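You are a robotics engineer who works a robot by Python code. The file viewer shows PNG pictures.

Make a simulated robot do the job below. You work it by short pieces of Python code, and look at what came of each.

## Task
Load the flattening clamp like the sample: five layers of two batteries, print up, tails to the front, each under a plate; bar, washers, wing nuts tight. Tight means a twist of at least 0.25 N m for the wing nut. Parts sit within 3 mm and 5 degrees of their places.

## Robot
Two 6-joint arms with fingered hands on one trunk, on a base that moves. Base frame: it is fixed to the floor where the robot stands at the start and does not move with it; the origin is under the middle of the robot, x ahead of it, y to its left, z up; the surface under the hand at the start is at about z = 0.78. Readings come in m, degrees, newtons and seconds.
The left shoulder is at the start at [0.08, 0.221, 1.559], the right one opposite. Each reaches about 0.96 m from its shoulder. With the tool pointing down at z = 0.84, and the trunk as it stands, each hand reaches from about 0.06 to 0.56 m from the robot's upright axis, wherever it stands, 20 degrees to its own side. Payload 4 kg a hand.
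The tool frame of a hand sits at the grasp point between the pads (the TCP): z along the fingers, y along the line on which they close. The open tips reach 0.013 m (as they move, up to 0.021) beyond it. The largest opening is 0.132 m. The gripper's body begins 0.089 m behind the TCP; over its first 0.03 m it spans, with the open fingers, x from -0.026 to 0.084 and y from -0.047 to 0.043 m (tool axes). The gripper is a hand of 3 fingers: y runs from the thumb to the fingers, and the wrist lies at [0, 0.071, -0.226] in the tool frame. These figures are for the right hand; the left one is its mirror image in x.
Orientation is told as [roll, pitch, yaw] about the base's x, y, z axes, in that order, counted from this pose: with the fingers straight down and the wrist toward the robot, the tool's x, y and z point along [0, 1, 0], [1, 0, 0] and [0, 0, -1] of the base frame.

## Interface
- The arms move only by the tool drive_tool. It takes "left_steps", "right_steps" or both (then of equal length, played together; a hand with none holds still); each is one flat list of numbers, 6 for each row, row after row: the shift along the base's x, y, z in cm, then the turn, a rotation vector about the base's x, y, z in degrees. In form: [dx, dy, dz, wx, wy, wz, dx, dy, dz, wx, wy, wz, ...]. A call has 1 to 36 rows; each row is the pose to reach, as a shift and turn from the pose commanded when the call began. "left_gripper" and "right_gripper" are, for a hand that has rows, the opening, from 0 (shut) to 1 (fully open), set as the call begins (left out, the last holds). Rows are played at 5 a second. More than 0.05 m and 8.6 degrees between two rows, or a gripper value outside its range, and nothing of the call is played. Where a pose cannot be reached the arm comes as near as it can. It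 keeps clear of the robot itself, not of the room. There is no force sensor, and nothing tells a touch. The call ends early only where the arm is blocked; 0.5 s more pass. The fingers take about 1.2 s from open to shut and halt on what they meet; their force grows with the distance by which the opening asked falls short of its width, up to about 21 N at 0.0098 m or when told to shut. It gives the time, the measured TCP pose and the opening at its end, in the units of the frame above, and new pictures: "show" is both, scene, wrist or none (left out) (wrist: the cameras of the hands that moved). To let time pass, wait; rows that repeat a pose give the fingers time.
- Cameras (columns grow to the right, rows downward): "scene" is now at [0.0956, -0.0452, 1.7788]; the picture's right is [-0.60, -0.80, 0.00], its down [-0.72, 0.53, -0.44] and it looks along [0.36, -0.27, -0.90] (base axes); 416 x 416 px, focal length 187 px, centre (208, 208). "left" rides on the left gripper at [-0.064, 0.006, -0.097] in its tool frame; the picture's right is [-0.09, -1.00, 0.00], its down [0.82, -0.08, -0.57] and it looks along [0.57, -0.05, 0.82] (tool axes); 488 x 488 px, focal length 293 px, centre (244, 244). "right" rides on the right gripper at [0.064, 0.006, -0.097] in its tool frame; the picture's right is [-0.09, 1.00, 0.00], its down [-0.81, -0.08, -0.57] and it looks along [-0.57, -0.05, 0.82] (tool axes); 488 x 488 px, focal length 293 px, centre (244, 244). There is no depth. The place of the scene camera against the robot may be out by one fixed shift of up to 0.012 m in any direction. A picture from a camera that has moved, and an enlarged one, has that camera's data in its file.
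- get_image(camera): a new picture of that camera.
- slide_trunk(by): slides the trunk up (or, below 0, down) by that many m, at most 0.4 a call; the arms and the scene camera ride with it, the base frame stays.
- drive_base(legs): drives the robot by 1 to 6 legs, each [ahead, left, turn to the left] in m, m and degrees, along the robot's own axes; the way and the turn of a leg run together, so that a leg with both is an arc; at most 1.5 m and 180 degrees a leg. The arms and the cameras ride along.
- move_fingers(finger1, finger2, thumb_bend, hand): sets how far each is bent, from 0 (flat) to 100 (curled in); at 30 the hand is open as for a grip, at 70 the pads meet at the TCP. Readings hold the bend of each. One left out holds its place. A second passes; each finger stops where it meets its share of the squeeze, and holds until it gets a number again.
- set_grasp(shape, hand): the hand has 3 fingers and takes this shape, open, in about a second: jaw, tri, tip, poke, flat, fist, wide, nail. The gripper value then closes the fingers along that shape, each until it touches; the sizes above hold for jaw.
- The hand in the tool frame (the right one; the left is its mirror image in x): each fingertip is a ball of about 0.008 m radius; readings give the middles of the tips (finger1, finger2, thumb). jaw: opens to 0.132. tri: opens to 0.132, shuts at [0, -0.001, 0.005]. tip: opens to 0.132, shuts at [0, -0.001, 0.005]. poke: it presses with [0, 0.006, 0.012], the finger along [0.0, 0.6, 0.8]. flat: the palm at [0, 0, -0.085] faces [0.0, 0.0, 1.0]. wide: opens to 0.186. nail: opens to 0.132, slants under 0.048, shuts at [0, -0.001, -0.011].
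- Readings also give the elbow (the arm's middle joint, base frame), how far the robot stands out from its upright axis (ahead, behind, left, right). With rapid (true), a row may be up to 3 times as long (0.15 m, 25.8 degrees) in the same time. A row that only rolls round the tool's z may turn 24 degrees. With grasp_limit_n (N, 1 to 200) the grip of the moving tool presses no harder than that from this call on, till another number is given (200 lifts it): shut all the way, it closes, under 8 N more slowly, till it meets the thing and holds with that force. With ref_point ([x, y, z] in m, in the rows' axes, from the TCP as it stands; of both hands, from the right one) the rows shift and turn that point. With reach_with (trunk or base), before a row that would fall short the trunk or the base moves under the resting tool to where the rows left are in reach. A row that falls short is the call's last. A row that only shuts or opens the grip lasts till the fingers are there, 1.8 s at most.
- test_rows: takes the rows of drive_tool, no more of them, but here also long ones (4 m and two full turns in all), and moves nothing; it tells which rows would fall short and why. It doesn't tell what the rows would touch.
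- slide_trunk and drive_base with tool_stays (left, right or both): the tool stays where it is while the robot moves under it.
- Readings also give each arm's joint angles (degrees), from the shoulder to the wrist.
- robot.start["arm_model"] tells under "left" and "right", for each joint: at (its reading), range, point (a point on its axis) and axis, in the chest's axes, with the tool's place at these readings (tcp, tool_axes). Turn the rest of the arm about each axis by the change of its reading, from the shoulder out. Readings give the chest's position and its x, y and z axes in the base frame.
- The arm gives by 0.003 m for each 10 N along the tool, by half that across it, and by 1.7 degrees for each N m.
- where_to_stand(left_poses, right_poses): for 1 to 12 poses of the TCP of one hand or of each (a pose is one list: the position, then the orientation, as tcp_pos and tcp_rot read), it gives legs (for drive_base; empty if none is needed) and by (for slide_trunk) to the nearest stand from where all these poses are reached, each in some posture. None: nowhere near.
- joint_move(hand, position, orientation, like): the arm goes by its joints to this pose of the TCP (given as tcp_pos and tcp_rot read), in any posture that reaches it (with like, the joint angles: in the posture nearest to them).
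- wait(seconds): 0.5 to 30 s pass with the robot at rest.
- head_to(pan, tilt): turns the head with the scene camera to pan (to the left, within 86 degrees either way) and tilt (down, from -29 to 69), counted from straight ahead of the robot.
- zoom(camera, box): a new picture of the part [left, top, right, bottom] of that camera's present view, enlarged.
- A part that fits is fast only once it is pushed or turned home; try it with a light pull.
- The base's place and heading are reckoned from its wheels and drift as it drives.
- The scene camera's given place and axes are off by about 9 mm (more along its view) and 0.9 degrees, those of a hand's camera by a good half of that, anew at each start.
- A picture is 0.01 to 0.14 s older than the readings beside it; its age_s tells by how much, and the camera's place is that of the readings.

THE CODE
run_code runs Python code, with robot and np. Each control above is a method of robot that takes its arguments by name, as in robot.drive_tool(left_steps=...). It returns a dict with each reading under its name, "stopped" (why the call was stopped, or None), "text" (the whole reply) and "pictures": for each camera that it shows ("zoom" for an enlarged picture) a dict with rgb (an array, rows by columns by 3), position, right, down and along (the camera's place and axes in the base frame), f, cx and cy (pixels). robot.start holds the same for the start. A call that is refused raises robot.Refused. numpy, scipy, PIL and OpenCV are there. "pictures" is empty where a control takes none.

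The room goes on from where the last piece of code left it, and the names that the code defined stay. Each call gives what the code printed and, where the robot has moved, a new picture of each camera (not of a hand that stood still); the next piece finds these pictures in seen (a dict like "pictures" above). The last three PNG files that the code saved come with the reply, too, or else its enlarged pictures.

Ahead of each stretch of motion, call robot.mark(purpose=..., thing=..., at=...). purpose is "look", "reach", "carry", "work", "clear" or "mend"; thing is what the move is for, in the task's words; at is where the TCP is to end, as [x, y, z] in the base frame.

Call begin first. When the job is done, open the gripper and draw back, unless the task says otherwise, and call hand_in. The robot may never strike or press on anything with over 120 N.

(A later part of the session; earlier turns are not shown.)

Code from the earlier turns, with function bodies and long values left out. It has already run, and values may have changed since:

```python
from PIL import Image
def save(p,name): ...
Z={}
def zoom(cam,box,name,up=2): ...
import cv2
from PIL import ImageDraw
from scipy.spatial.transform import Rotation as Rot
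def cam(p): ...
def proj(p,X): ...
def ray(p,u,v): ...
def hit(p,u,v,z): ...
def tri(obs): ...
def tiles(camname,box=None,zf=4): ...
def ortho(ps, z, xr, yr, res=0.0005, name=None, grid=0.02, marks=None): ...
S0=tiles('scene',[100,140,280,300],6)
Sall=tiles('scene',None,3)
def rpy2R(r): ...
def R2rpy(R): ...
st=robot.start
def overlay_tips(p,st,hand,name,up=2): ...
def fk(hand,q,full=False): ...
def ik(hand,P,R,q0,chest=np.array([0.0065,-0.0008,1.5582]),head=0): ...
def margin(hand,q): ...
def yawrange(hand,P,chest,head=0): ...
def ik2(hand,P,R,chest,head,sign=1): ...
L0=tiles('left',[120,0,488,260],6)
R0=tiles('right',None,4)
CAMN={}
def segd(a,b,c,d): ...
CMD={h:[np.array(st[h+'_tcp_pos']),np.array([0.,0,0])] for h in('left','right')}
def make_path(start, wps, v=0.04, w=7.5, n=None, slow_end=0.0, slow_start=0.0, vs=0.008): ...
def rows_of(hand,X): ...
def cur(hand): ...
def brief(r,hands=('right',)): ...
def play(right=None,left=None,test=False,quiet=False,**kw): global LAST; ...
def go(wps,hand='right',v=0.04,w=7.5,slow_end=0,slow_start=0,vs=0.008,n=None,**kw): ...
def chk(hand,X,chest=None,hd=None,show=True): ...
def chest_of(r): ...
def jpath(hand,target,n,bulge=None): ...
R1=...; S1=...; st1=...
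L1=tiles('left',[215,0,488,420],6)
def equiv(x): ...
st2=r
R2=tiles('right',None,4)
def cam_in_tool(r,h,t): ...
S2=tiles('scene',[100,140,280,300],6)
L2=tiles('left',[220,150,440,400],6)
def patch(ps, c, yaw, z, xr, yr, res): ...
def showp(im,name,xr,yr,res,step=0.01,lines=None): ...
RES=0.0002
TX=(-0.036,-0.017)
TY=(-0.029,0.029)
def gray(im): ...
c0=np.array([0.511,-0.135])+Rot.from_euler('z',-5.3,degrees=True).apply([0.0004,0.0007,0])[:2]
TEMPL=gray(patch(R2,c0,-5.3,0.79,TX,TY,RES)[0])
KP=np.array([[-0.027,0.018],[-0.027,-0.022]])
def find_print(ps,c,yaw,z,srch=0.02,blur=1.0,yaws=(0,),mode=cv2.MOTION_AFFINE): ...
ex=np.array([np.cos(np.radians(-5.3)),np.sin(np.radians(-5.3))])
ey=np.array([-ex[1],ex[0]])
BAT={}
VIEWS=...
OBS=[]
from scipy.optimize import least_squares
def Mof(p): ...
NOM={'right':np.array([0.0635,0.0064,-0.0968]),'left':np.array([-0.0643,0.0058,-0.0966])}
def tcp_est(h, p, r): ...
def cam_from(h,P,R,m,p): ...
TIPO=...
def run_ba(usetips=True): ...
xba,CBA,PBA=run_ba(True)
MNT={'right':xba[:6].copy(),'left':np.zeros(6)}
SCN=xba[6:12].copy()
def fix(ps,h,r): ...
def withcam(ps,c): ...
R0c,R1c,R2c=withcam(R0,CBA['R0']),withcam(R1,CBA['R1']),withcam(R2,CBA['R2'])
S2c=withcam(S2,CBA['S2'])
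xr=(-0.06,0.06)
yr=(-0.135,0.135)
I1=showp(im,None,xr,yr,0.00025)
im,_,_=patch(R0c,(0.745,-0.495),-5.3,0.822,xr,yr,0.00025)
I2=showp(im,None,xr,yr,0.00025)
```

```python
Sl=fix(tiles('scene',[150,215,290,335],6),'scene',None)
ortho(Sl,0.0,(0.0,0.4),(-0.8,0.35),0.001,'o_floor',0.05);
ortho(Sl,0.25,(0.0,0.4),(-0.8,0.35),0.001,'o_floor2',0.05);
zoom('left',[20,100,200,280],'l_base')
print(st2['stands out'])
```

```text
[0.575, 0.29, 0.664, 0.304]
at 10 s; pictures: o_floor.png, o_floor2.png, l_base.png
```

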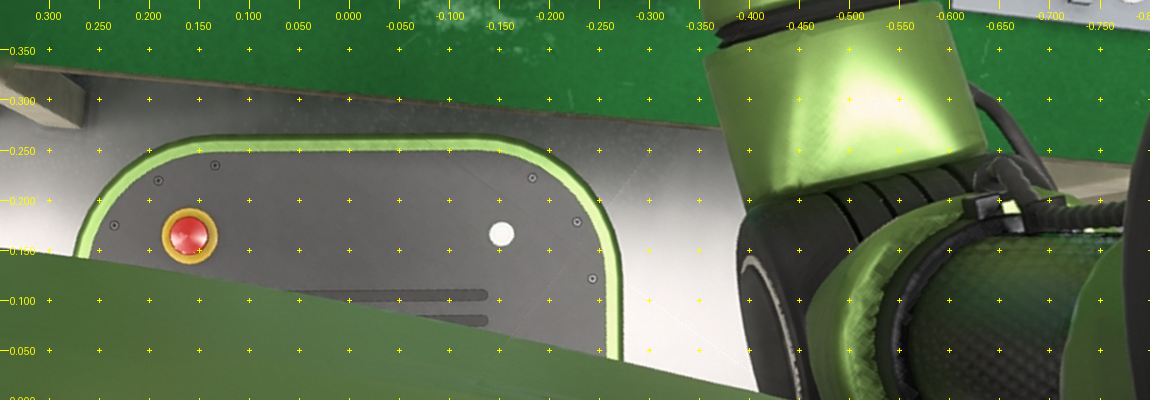

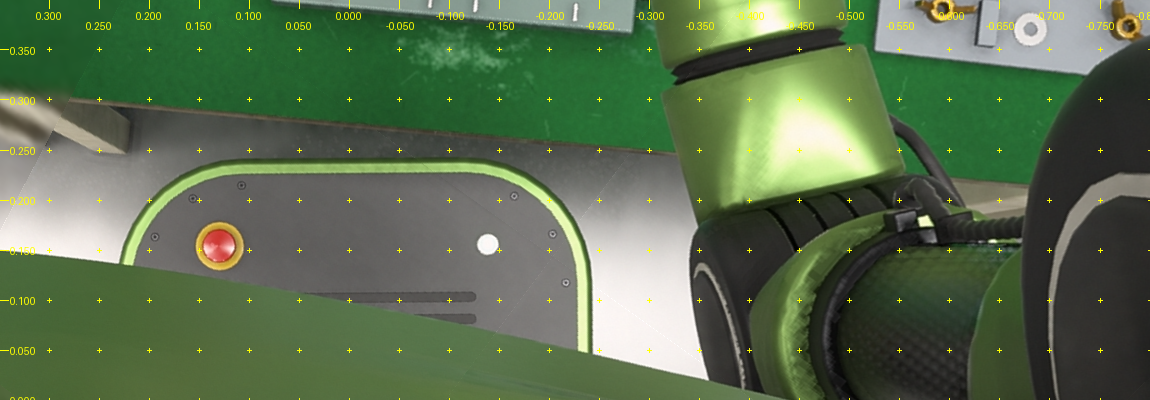

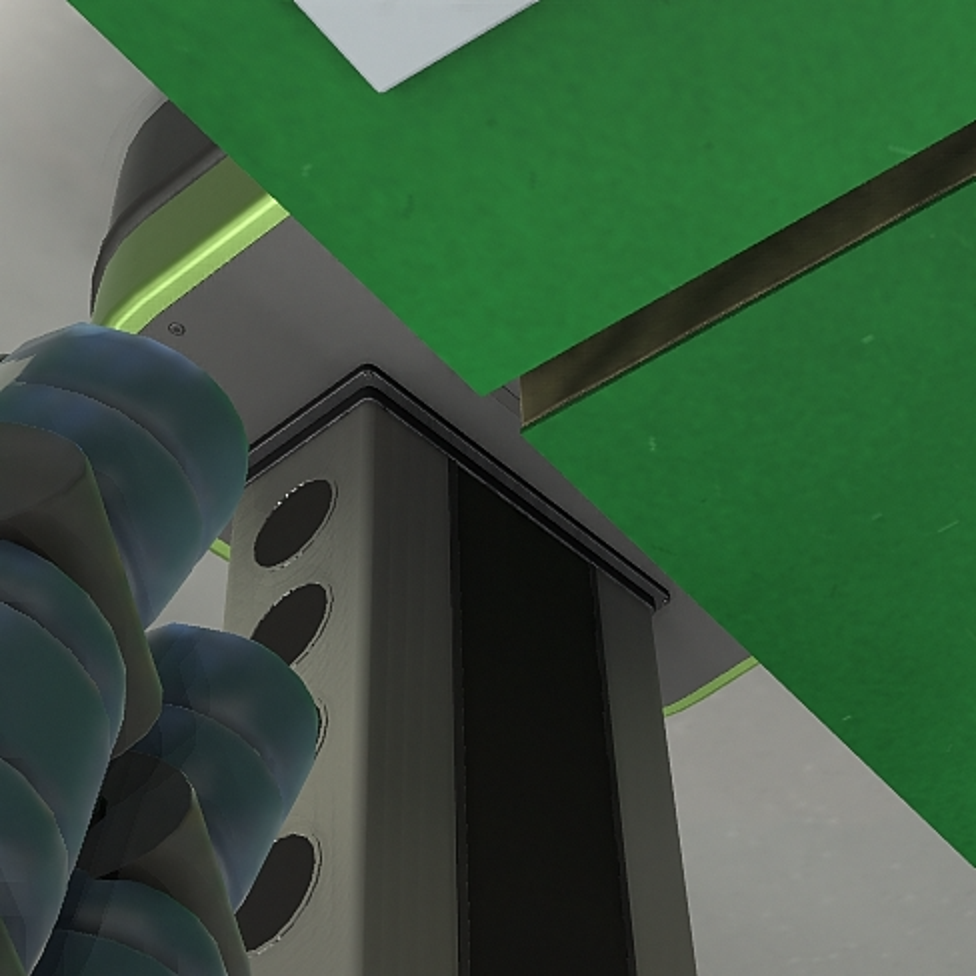

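```python
S0c=withcam(S0,CBA['S0']); Sallc=withcam(Sall,CBA['S0'])
a=ortho(Sallc,0.0,(-1.0,0.5),(-1.2,0.5),0.003,'o_f1',0.2)
b=ortho(L1[0],0.0,(-1.0,0.5),(-1.2,0.5),0.003,'o_f2',0.2)
c=ortho(L2[0],0.0,(-1.0,0.5),(-1.2,0.5),0.003,'o_f3',0.2)
Image.fromarray(np.hstack([np.array(Image.open('o_f%d.png'%i)) for i in (2,3)])).save('o_f23.png')
FS=np.array([-0.065,-0.382,1.35]); FH=25.
Rz=Rot.from_euler('z',FH,degrees=True)
out=[]
for cx,cy,a0 in ((0.13,0.14,0),(-0.16,0.14,90),(-0.16,-0.14,180),(0.13,-0.14,270)):
    for a_ in range(a0,a0+91,15): out.append(Rz.apply([cx+0.13*np.cos(np.radians(a_)),cy+0.13*np.sin(np.radians(a_)),0])+[FS[0],FS[1],0])
ortho(Sallc,0.0,(-0.1,0.4),(-0.9,0.1),0.001,'o_f1',0.05,marks=[np.array(out)]);
```

```text
at 10 s; pictures: o_f3.png, o_f23.png, o_f1.png
```

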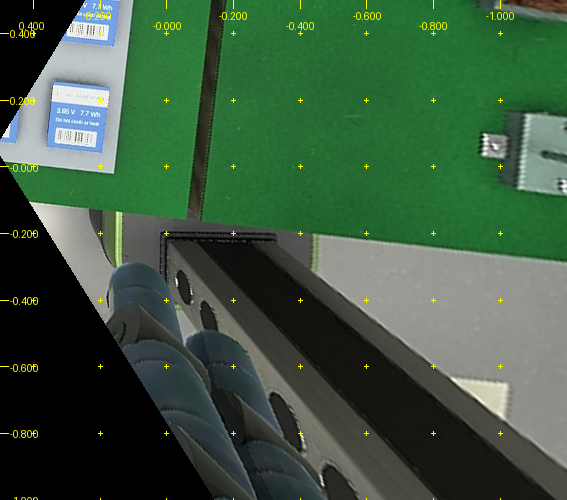

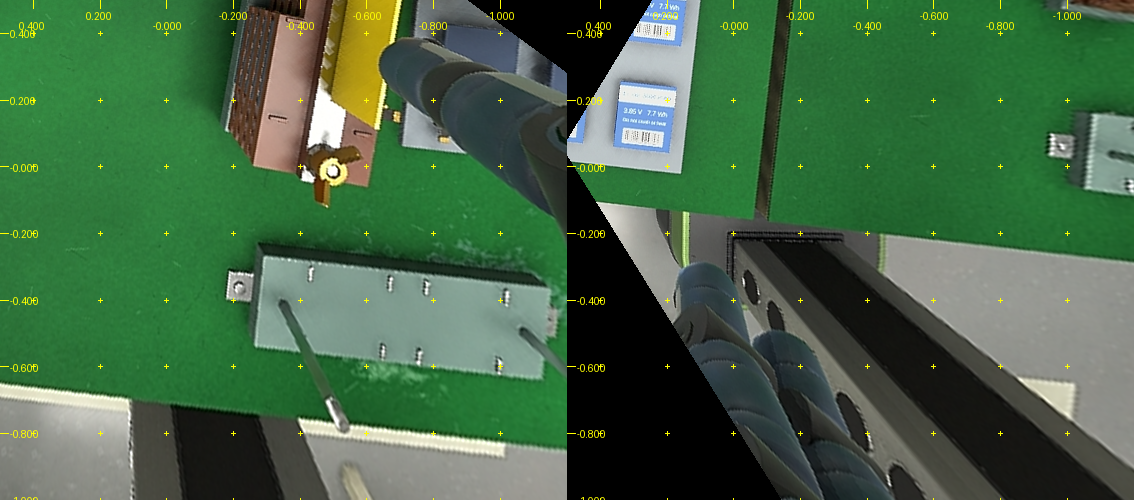

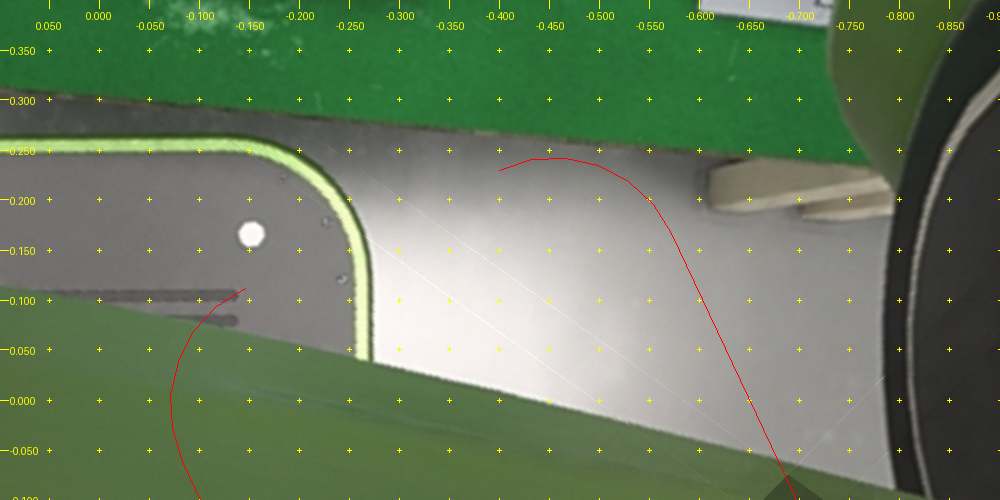

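```python
robot.mark(purpose='reach',thing='first battery (take the stand that reaches batteries, plates and clamp)',at=[0.49,-0.16,0.93])
r=robot.drive_base(legs=[[-0.147,-0.362,25]],tool_stays='right'); print(r['text'])
if not r['stopped']:
    r=robot.slide_trunk(by=-0.205,tool_stays='right'); print(r['text'])
LAST=r
```

```text
t: 18.6
left_tcp_pos: [0.1216, 0.2271, 1.1092]
left_tcp_rot: [15.2, 19.1, 172.5]
left_grip_width: 0.132
left_shape: jaw
left_bend: [30.0, 30.0, 30.0]
left_fingertips: [[-0.0116, 0.0744, 0.0049], [0.0119, 0.0746, 0.0051], [0.0002, -0.0746, 0.0034]]
left_joint angles: [54.9, 13.7, 0.0, 97.6, 65.4, -109.4, 120.5]
left_elbow: [-0.0661, -0.0266, 1.203]
right_tcp_pos: [0.4874, -0.1588, 0.9314]
right_tcp_rot: [0.1, -0.2, 170.2]
right_grip_width: 0.1323
right_shape: jaw
right_bend: [30.0, 30.0, 30.0]
right_fingertips: [[0.0126, 0.0743, 0.0051], [-0.0118, 0.0745, 0.0051], [-0.0001, -0.075, 0.0041]]
right_joint angles: [-26.6, 21.4, 0.0, 64.2, -37.3, -68.8, -109.7]
right_elbow: [0.208, -0.4159, 1.2232]
trunk travel left (down, up): [-0.811, 0.029]
robot x, y, heading: [-0.0661, -0.3845, 25.2]
stands out: [0.671, 0.29, 0.664, 0.315]
chest position: [-0.0641, -0.3818, 1.5597]
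chest axes: [[0.9044, 0.4267, -0.0023], [-0.4267, 0.9044, -0.0014], [0.0015, 0.0022, 1.0]]
head pan, tilt: [-36.6, 63.5]
t: 22.1
left_tcp_pos: [0.1219, 0.2271, 0.904]
left_tcp_rot: [15.2, 19.1, 172.4]
left_grip_width: 0.132
left_shape: jaw
left_bend: [30.0, 30.0, 30.0]
left_fingertips: [[-0.0116, 0.0744, 0.0049], [0.0119, 0.0746, 0.0051], [0.0002, -0.0746, 0.0034]]
left_joint angles: [54.8, 13.8, 0.0, 97.7, 65.4, -109.4, 120.7]
left_elbow: [-0.0644, -0.028, 0.9984]
right_tcp_pos: [0.4856, -0.158, 0.9335]
right_tcp_rot: [0.1, -0.2, 170.2]
right_grip_width: 0.1323
right_shape: jaw
right_bend: [30.0, 30.0, 30.0]
right_fingertips: [[0.0126, 0.0743, 0.0051], [-0.0118, 0.0745, 0.0051], [-0.0001, -0.075, 0.0041]]
right_joint angles: [-26.5, 24.8, 0.0, 93.8, -34.6, -95.9, -129.1]
right_elbow: [0.221, -0.3971, 1.0288]
trunk travel left (down, up): [-0.606, 0.234]
robot x, y, heading: [-0.0661, -0.3844, 25.2]
stands out: [0.672, 0.29, 0.664, 0.315]
chest position: [-0.0638, -0.3814, 1.3543]
chest axes: [[0.9044, 0.4267, -0.0024], [-0.4267, 0.9044, -0.0014], [0.0015, 0.0023, 1.0]]
head pan, tilt: [-36.6, 63.5]
at 22 s; pictures: scene, left
```

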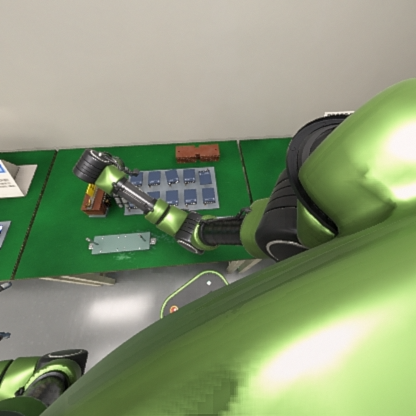

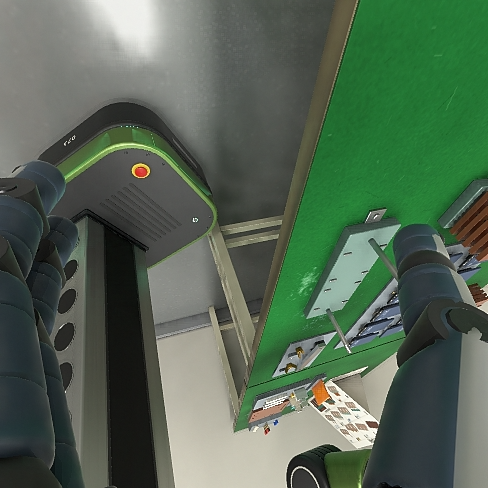

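```python
for h in('left','right'):
    rp=np.array(LAST[h+'_tcp_rot']); CMD[h]=[np.array(LAST[h+'_tcp_pos']),rp]
CMD['right']=[np.array([0.4865,-0.1585,0.9325]),np.array([0,0,170.1])]
st3=LAST
R3=fix(tiles('right',[0,0,488,300],4),'right',LAST); cam_in_tool(LAST,'right',robot.get_image(camera='right')['pictures']['right'])
S3=fix(tiles('scene',[70,130,235,265],6),'scene',None)
ZB=0.8023
# new template in true scale, origin at the cell's centre
xr=(-0.065,0.045); yr=(-0.04,0.04)
cb=PBA[((0,0),0)][:2]+0.9355*(0.027*ex-0.018*ey)
im,toW,hv=patch(R2c,cb,-5.15,ZB,xr,yr,0.000125); showp(im,'b_t',xr,yr,0.000125);
TX=(-0.034,-0.016); TY=(-0.027,0.027)
TEMPL=gray(patch(R2c,cb,-5.15,ZB,TX,TY,RES)[0]); KP=np.array([[-0.025,0.02],[-0.025,-0.02]])
def bat_pose(ps,c,yaw,z,srch=0.01,blur=1.0,yaws=(0,)):
    p,cc=find_print(ps,c,yaw,z,srch,blur,yaws)
    if p is None: return None
    d=(p[0]-p[1])[:2]; L=np.linalg.norm(d); e2=d/L; e1=np.array([e2[1],-e2[0]])
    return p.mean(0)[:2]+0.025*e1,np.degrees(np.arctan2(e1[1],e1[0])),L/0.04,cc
BAT0={}
for k in BAT:
    a,b=PBA[(k,0)],PBA[(k,1)]; d=(a-b)[:2]; e2=d/np.linalg.norm(d); e1=np.array([e2[1],-e2[0]])
    BAT0[k]=(a[:2]+0.9355*(0.027*e1-0.018*e2),np.degrees(np.arctan2(e1[1],e1[0])))
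    for nm,ps,bl in (('R',R3,1),('S',S3,2)):
        o=bat_pose(ps,*BAT0[k],ZB,0.012,bl)
        if o and o[3]>0.85: print(k,nm,np.round(BAT0[k][0],4),'shift',np.round((o[0]-BAT0[k][0])*1000,1),'yaw',round(o[1],2),'scale',round(o[2],4),round(o[3],3))
ch=np.array(LAST['chest position']); hd=25.2
JR=[fk('right',ik2('right',P,rpy2R([0,0,174.7]),ch,hd)[0],True)[2] for P in ((0.33,0.025,0.88),(0.325,-0.045,0.81))]
for C in ([0.35,0.27,0.97],[0.35,0.32,0.97],[0.42,0.27,0.97]):
  C=np.array(C); a=np.array([0.32,0.0,0.78])-C; a/=np.linalg.norm(a)
  for psi in (0,15,30,45):
    up=np.array([0,0,1.])-a*a[2]; up/=np.linalg.norm(up)
    dn=Rot.from_rotvec(a*np.radians(psi)).apply(up); rt=np.cross(dn,a)
    R=np.array([rt,dn,a]).T@CAMN['left'][1].T; P=C-R@CAMN['left'][0]
    q,ok,rel=ik2('left',P,R,ch,hd); jl=fk('left',q,True)[2]
    print(C,psi,ok,np.round(P,3),np.round(R2rpy(R)),np.round(q).astype(int),round(margin('left',q)),[round(min(segd(jl[3],jl[5],j[3],j[5]),segd(jl[1],jl[3],j[3],j[5])),3) for j in JR])
```

```text
right [ 0.0649  0.0032 -0.0968] [0.01 0.14 0.09]
(0, 0) R [ 0.514  -0.1433] shift [ 1.  -0.1] yaw -5.15 scale 1.0049 0.994
(0, 2) S [ 0.4982 -0.3168] shift [-4.6 -1.2] yaw -5.33 scale 0.9977 0.955
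(0, 3) S [ 0.4903 -0.4035] shift [-4.6 -0.9] yaw -5.23 scale 0.9968 0.972
(0, 4) S [ 0.4824 -0.4903] shift [-4.7 -0.7] yaw -5.22 scale 0.9985 0.971
(1, 0) R [ 0.6343 -0.1541] shift [ 1.5 -0.3] yaw -5.15 scale 1.005 0.987
(1, 0) S [ 0.6343 -0.1541] shift [-4.6 -1.7] yaw -5.24 scale 0.9975 0.963
(1, 1) R [ 0.6265 -0.2409] shift [ 1.4 -0.6] yaw -5.15 scale 1.005 0.985
(1, 1) S [ 0.6265 -0.2409] shift [-4.7 -1.4] yaw -5.29 scale 1.0004 0.967
(1, 2) S [ 0.6205 -0.3285] shift [-4.8 -1.2] yaw 5.99 scale 0.9982 0.968
(1, 3) S [ 0.6106 -0.4145] shift [-4.9 -1. ] yaw -5.25 scale 0.9973 0.968
(1, 4) S [ 0.5825 -0.4915] shift [-5.  -0.6] yaw 177.66 scale 0.9976 0.948
[0.35 0.27 0.97] 0 True [0.339 0.176 0.902] [ 20.   2. 169.] [ 23  29   0  78  45 -96 137] 19 [np.float64(0.145), np.float64(0.187)]
[0.35 0.27 0.97] 15 True [0.34  0.176 0.902] [ 18.  14. 160.] [ 26  28   0  77  57 -97 124] 18 [np.float64(0.168), np.float64(0.203)]
[0.35 0.27 0.97] 30 True [0.34  0.176 0.902] [ 14.  25. 150.] [  29   28    0   73   68 -100  111] 15 [np.float64(0.188), np.float64(0.217)]
[0.35 0.27 0.97] 45 True [0.34  0.176 0.903] [  6.  36. 137.] [  32   30    0   65   77 -105   97] 10 [np.float64(0.203), np.float64(0.229)]
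[0.35 0.32 0.97] 0 True [0.341 0.221 0.91 ] [ 24.   2. 170.] [ 27  38   0  64  48 -96 134] 19 [np.float64(0.166), np.float64(0.21)]
[0.35 0.32 0.97] 15 True [0.341 0.221 0.91 ] [ 22.  15. 162.] [ 30  36   0  63  59 -97 122] 18 [np.float64(0.185), np.float64(0.224)]
[0.35 0.32 0.97] 30 True [0.341 0.221 0.91 ] [ 18.  27. 153.] [  32   37    0   58   70 -101  108] 14 [np.float64(0.201), np.float64(0.236)]
[0.35 0.32 0.97] 45 True [0.342 0.221 0.91 ] [ 11.  39. 141.] [  34   40    0   48   78 -106   93] 9 [np.float64(0.212), np.float64(0.248)]
[0.42 0.27 0.97] 0 True [0.386 0.18  0.905] [ 21.   2. 155.] [ 19  42   0  57  47 -98 125] 17 [np.float64(0.118), np.float64(0.177)]
[0.42 0.27 0.97] 15 True [0.387 0.18  0.905] [ 19.  14. 146.] [  22   41    0   54   57 -101  112] 14 [np.float64(0.137), np.float64(0.191)]
[0.42 0.27 0.97] 30 True [0.387 0.18  0.905] [ 15.  26. 136.] [  25   44    0   46   67 -105   98] 10 [np.float64(0.153), np.float64(0.206)]
[0.42 0.27 0.97] 45 True [0.387 0.179 0.905] [  8.  37. 124.] [  27   50    0   28   72 -110   79] 5 [np.float64(0.166), np.float64(0.23)]
at 22 s; pictures: b_t.png
```

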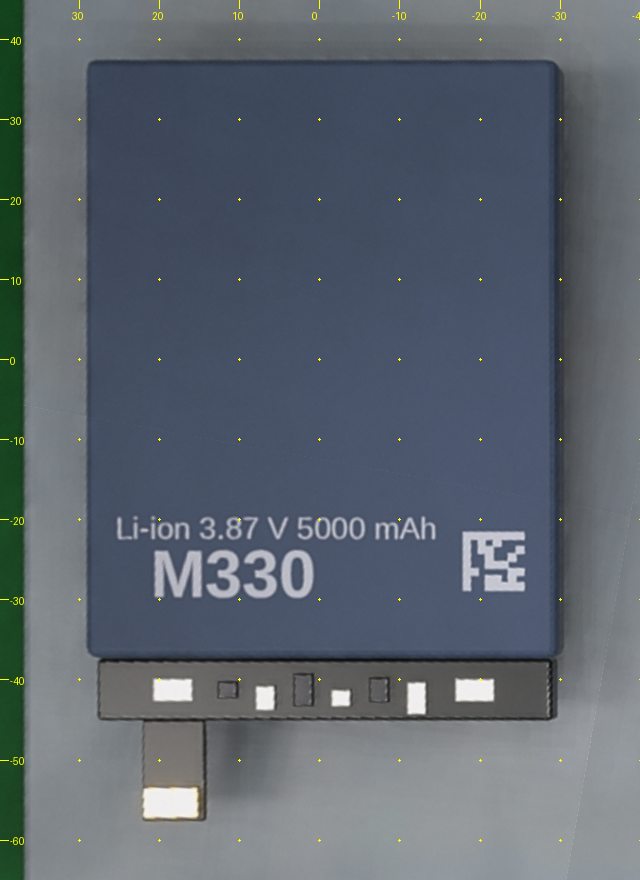

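```python
def uv_(yaw): 
    a=np.radians(yaw); return np.array([np.cos(a),np.sin(a)]),np.array([-np.sin(a),np.cos(a)])
def grip_pose(c,yaw,z):
    e1,e2=uv_(yaw); p=c-0.0042*e1-0.009*e2
    return np.array([p[0],p[1],z,0,0,yaw+180])
BATM={k:(v[0]+np.array([0.0008,-0.0005]),v[1]) for k,v in BAT0.items()}
G=grip_pose(*BATM[(0,0)],0.8058)
C=np.array([0.35,0.27,0.97]); a=np.array([0.32,0.0,0.78])-C; a/=np.linalg.norm(a)
up=np.array([0,0,1.])-a*a[2]; up/=np.linalg.norm(up)
dn=Rot.from_rotvec(a*np.radians(28)).apply(up); rt=np.cross(dn,a)
R=np.array([rt,dn,a]).T@CAMN['left'][1].T; P=C-R@CAMN['left'][0]; Lpark=np.r_[P,R2rpy(R)]
Xr=make_path(cur('right'),[G+[0,0,0.02,0,0,0]],n=9,slow_end=0.005); Xl=make_path(cur('left'),[Lpark],n=9)
r=play(Xr,Xl,test=True)
if 'every row' in r['text']:
    robot.mark(purpose='reach',thing='first battery',at=list(G[:3]))
    r=play(Xr,Xl,right_gripper=0.715); print(r['right_fingertips'])
    RA=tiles('right',[60,60,420,400],3); LA=tiles('left',[150,150,420,420],6); stA=r
    cam_in_tool(r,'right',RA[0])
    print(bat_pose(fix(RA,'right',r),*BATM[(0,0)],ZB),BATM[(0,0)])
```

```text
every row is in reach
left fingertips at the last pose, as now bent (base frame): [[0.289, 0.216, 0.865], [0.275, 0.197, 0.87], [0.401, 0.141, 0.929]]
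right fingertips at the last pose, as now bent (base frame): [[0.435, -0.158, 0.821], [0.437, -0.134, 0.821], [0.585, -0.16, 0.821]]
right t 24.5 pos [ 0.5093 -0.1526  0.8263] rot [0.4, -0.2, 174.9] err mm [-0.5 -0.2  0.5] deg [-0.38  0.23  0.05] w 0.0946 q [-24.8, 23.0, 0.0, 78.3, -32.7, -78.1, -124.8] chest z 1.3536 stopped None
left t 24.5 pos [0.3402 0.1769 0.9017] rot [14.4, 23.9, 150.8] err mm [ 0.1  0.7 -0.7] deg [-0.    0.1  -0.32] w 0.132 q [29.4, 27.7, 0.0, 74.6, 66.9, -100.3, 113.3] chest z 1.3536 stopped None
[[0.0126, 0.0555, 0.0052], [-0.0118, 0.055, 0.0053], [-0.0003, -0.0569, 0.0039]]
right [ 0.0645  0.0056 -0.0955] [ 0.05 -0.09 -0.03]
(array([ 0.51545159, -0.14451257]), np.float64(-5.2194916985067845), np.float64(0.9942570263664652), 0.9897949200571126) (array([ 0.51475252, -0.1438019 ]), np.float64(-5.148260630749477))
at 24 s; pictures: scene, right, left, 348_zoom.png, 349_zoom.png, 350_zoom.png
```

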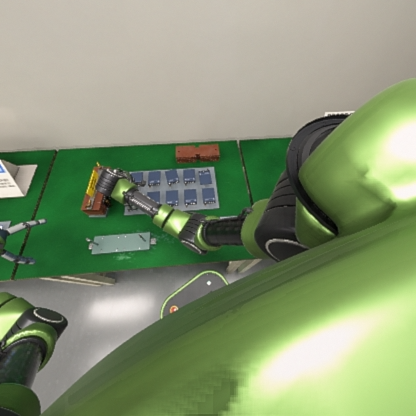

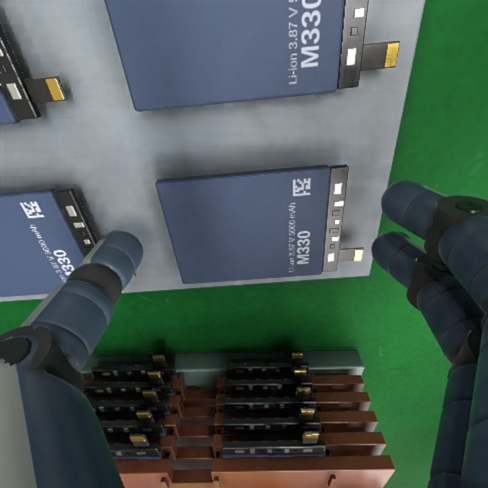

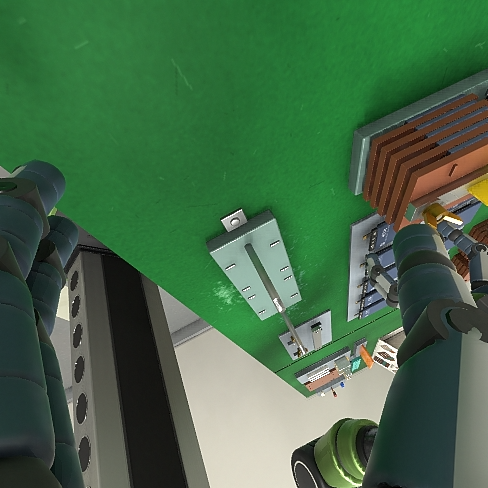

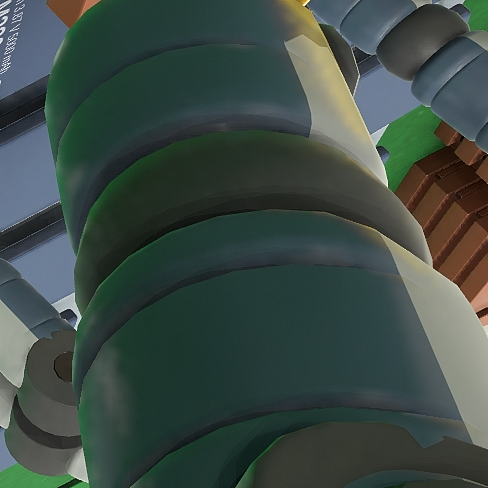

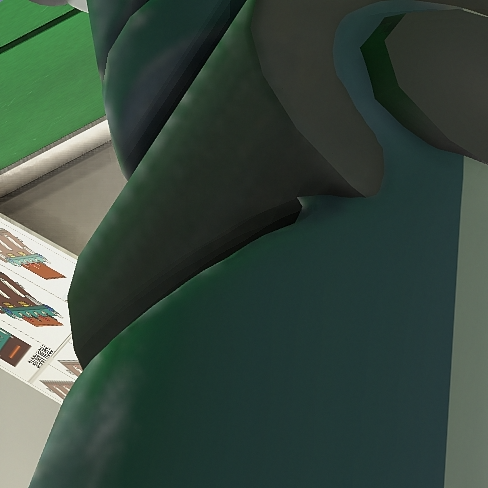

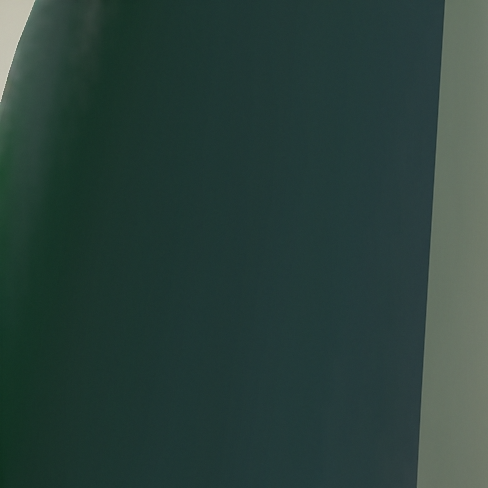

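```python
def at_pose(ps,x,h='right'):
    if isinstance(ps,dict): ps=[ps]
    return [cam_from(h,np.array(x[:3]),rpy2R(x[3:]),MNT[h],p) for p in ps]
def draw(p,name,lines=(),balls=(),up=2,rb=0.008):
    im=Image.fromarray(np.asarray(p['rgb']).astype(np.uint8)); im=im.resize((im.width*up,im.height*up),Image.BICUBIC); D=ImageDraw.Draw(im)
    for X in balls:
        d=X-np.asarray(p['position']); d/=np.linalg.norm(d); a=np.cross(d,[1,0.2,0.3]); a/=np.linalg.norm(a); b=np.cross(d,a)
        D.line([tuple(proj(p,X+rb*(np.cos(k)*a+np.sin(k)*b))*up) for k in np.linspace(0,2*np.pi,40)],fill='red')
    for L in lines: D.line([tuple(proj(p,X)*up) for X in L],fill='red')
    if name: im.save(name+'.png')
    return im
def tips(r,x=None):
    x=cur('right') if x is None else x
    return [x[:3]+rpy2R(x[3:])@np.array(t) for t in r['right_fingertips']]
def bat_abs(ps,c,yaw,z,**kw):
    # pose with the height taken from the print's scale
    for i in range(2):
        o=bat_pose(ps,c,yaw,z,**kw)
        if o is None: return None
        cz=ps[0]['position']; k=1/o[2]
        c=cz[:2]+(o[0]+(-0.025)*uv_(o[1])[0]-cz[:2])*k+0.025*uv_(o[1])[0]; z=cz[2]+(z-cz[2])*k; yaw=o[1]; kw['srch']=0.004; kw['yaws']=(0,)
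    return c,yaw,z,o[3]
RAc=at_pose(RA,cur('right'))
print(bat_abs(RAc,*BATM[(0,0)],ZB))
for nm,box in (('t1',[75,200,175,300]),('t2',[355,165,465,275])):
    z=at_pose(zoom('right',box,nm),cur('right'))[0]; draw(z,nm,balls=tips(stA))
zoom('left',[340,215,440,315],'l_f');
```

```text
(array([ 0.51560853, -0.1434789 ]), np.float64(-5.221392340931288), np.float64(0.8021672496638335), 0.9878110286612569)
at 24 s; pictures: t1.png, t2.png, l_f.png
```

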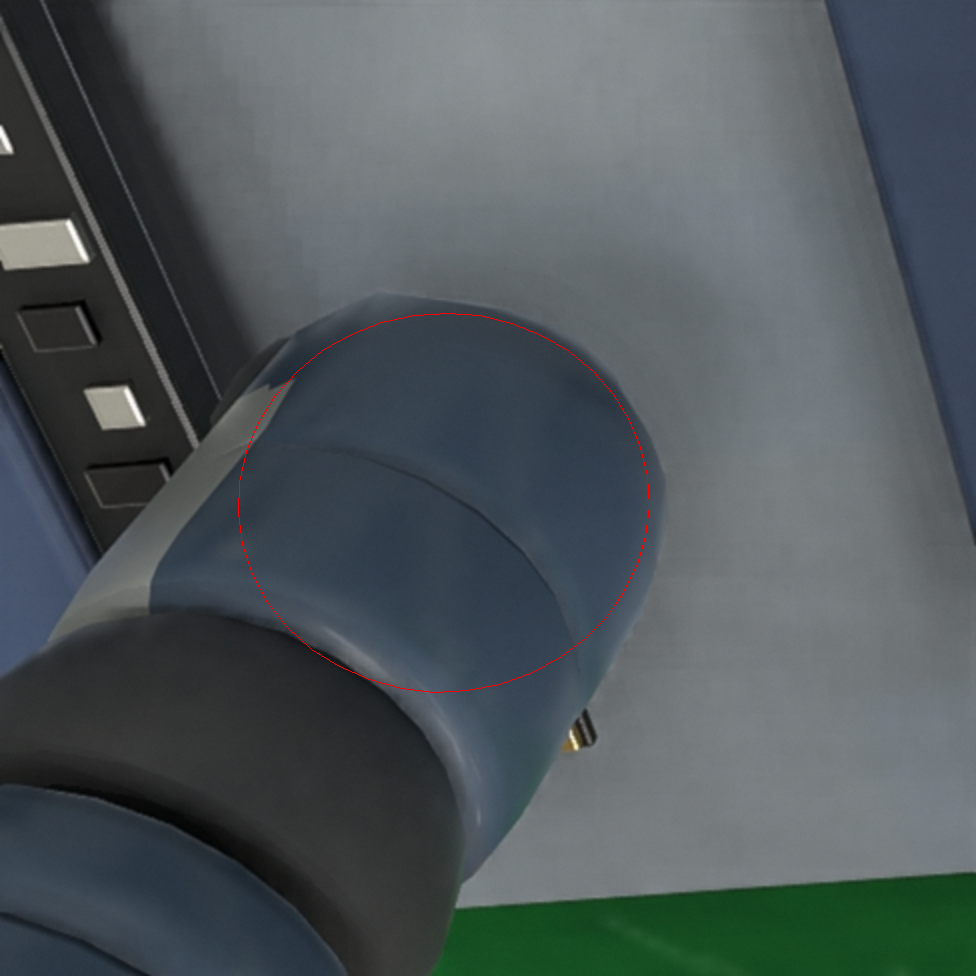

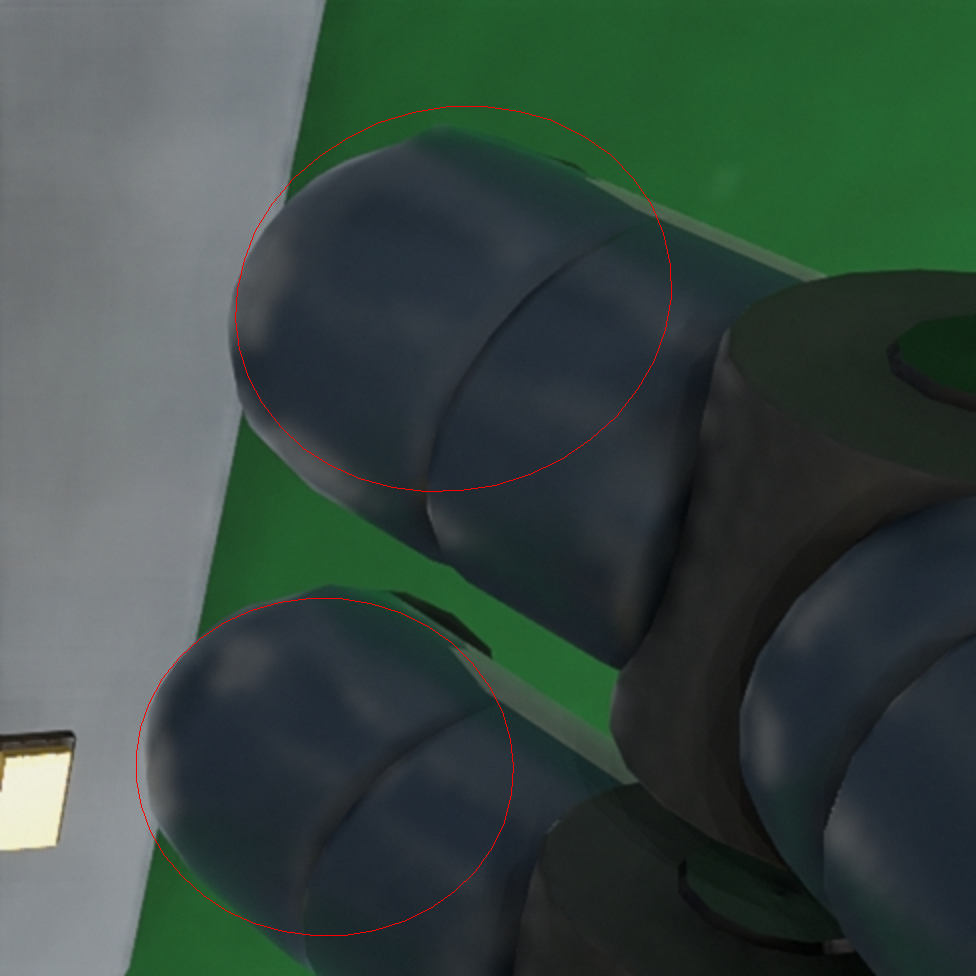

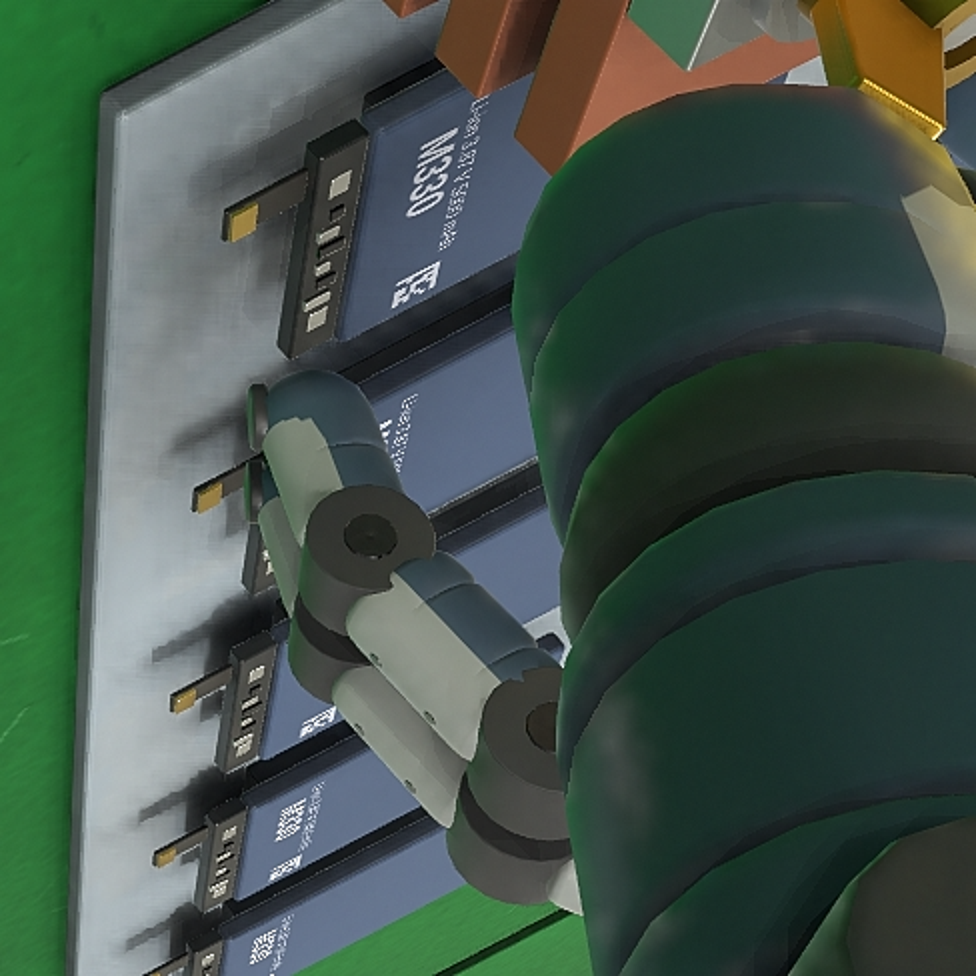

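```python
def grip_pose(c,yaw,z):
    e1,e2=uv_(yaw); p=c-0.0046*e1-0.009*e2
    return np.array([p[0],p[1],z,0,0,yaw+180])
def hold(n=1,hand='right',**kw): return play(**{hand:np.array([cur(hand)]*n)},**kw)
G=grip_pose(np.array([0.5156,-0.1435]),-5.2,0.8058)
go([G],v=0.008)
r=hold(1,right_gripper=0.0,grasp_limit_n=8); print(r['right_fingertips'])
RB=at_pose(tiles('right',[60,60,420,400],3),cur('right'))
print(bat_abs(RB,np.array([0.5156,-0.1435]),-5.2,ZB))
zoom('left',[340,205,440,305],'l_f'); zoom('right',[130,160,430,460],'r_f');
```

```text
right t 25.8 pos [ 0.5098 -0.1527  0.8056] rot [0.4, -0.2, 174.9] err mm [-0.4 -0.7 -0.2] deg [-0.38  0.24  0.1 ] w 0.0946 q [-24.7, 22.9, 0.0, 75.1, -33.0, -75.2, -123.0] chest z 1.3536 stopped None
right t 27.3 pos [ 0.5108 -0.1526  0.8064] rot [0.4, -0.1, 174.9] err mm [ 0.6 -0.6  0.6] deg [-0.39  0.14  0.1 ] w 0.0779 q [-24.6, 23.0, 0.0, 75.1, -33.0, -75.3, -123.1] chest z 1.3536 stopped None
[[0.0121, 0.0467, 0.0053], [-0.0119, 0.0473, 0.0057], [-0.0002, -0.0481, 0.0049]]
(array([ 0.51534184, -0.14306189]), np.float64(-4.875267877606605), np.float64(0.8011044925030792), 0.9768018622015234)
at 27 s; pictures: scene, right, l_f.png, r_f.png
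```

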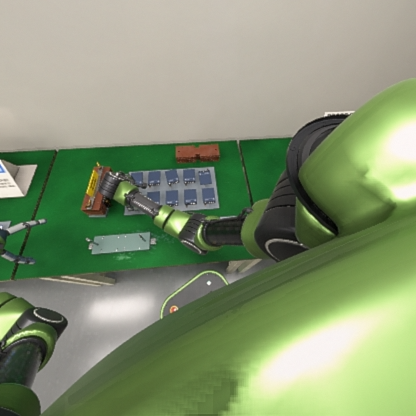

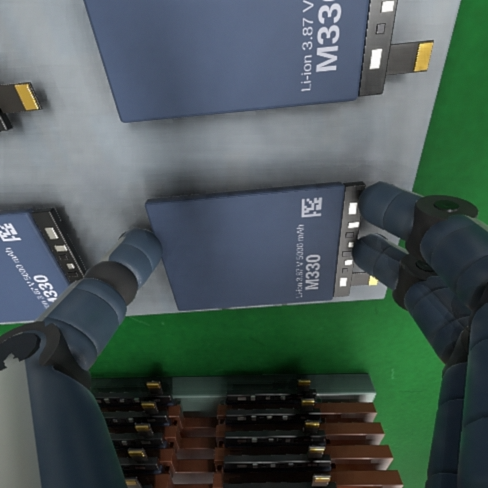

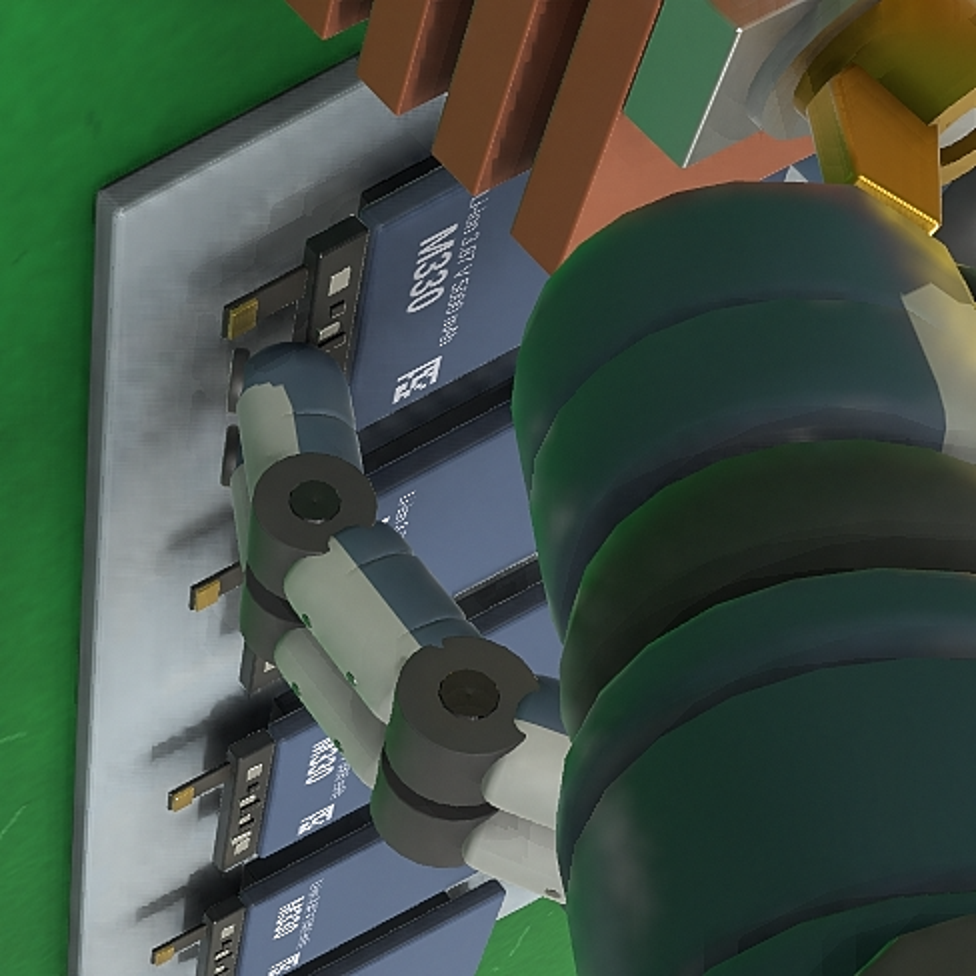

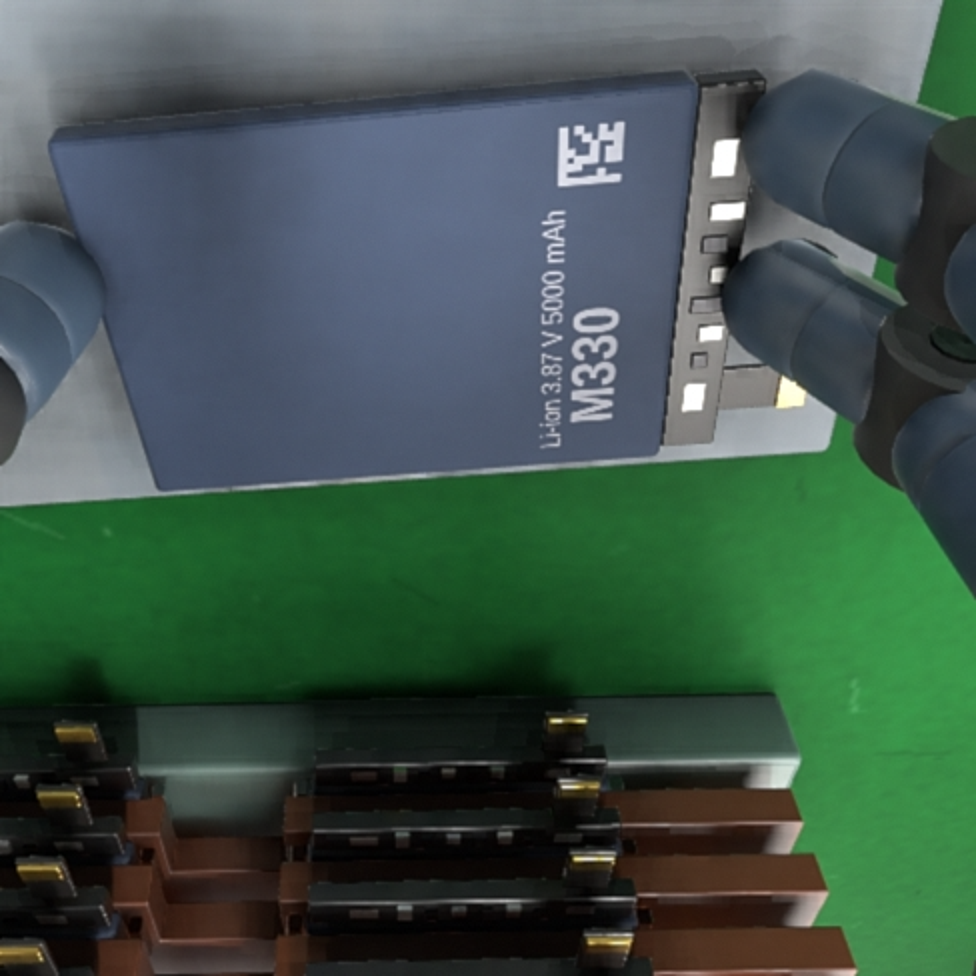

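```python
def bat_model(c,yaw,z,roll=0,pitch=0):
    R=Rot.from_euler('xyz',[roll,pitch,yaw],degrees=True).as_matrix()
    return lambda a,b,h=0: np.r_[c,z]+R@np.array([a,b,h])
def edge_pts(ps,A,B,nrm,n=12,half=0.003,sign=0,step=0.00005,wid=0.001):
    # strongest colour step across the segment A-B (3D); returns offsets along nrm and the 3D points
    out=[]
    d=(B-A)/np.linalg.norm(B-A); s=np.arange(-half,half,step)
    for t in np.linspace(0,1,n):
        X=A+(B-A)*t+s[:,None,None]*nrm+np.linspace(-wid,wid,7)[None,:,None]*d
        best=None
        for p in ps:
            uv=proj(p,X); W=p['rgb'].shape[0]
            if uv.min()>2 and uv.max()<W-2 and (best is None or p['f']>best[0]['f']): best=(p,uv)
        if best is None: continue
        p,uv=best
        v=cv2.remap(np.asarray(p['rgb']).astype(np.float32),(uv[...,0]-.5).astype(np.float32),(uv[...,1]-.5).astype(np.float32),cv2.INTER_CUBIC).mean(1)
        from scipy.ndimage import gaussian_filter1d
        g=gaussian_filter1d(v,3,axis=0,order=1)
        m=np.linalg.norm(g,axis=1) if sign==0 else np.maximum(0,sign*g.sum(1))
        m[:4]=0; m[-4:]=0; i=int(np.argmax(m))
        if 0<i<len(m)-1 and m[i]>0:
            den=m[i-1]-2*m[i]+m[i+1]; o=s[i]+(step*0.5*(m[i-1]-m[i+1])/den if den<0 else 0)
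            out.append((t,o,m[i],A+(B-A)*t+o*nrm))
    return out
robot.mark(purpose='carry',thing='first battery',at=[0.318,-0.05,0.81])
r=go([cur('right')+[0,0,0.025,0,0,0]],v=0.012,slow_start=0.008); print(r['right_fingertips'])
RB=at_pose(tiles('right',[140,170,380,320],3),cur('right'))
o=bat_abs(RB,np.array([0.5156,-0.1435]),-5.2,ZB+0.025); print(o)
xr=(-0.065,0.045); yr=(-0.04,0.04)
im,toW,hv=patch(RB,o[0],o[1],o[2],xr,yr,0.000125); showp(im,'b_t',xr,yr,0.000125,lines=[[(0.0372,0.029),(0.0372,-0.029),(-0.0372,-0.029),(-0.0372,0.029),(0.0372,0.029)]]);
zoom('left',[340,215,440,315],'l_f');
```

```text
right t 29.0 pos [ 0.5099 -0.1524  0.8305] rot [0.4, -0.1, 174.9] err mm [-0.3 -0.4 -0.3] deg [-0.39  0.14  0.1 ] w 0.0417 q [-24.8, 23.2, 0.0, 78.8, -32.6, -78.6, -125.1] chest z 1.3536 stopped None
[[0.012, 0.0292, 0.0047], [-0.0124, 0.0299, 0.0042], [0.0002, -0.029, 0.0033]]
(array([ 0.48213523, -0.11721683]), np.float64(-12.470833683426418), np.float64(0.7640705075438018), 0.463736650686743)
at 30 s; pictures: scene, right, b_t.png, l_f.png
```

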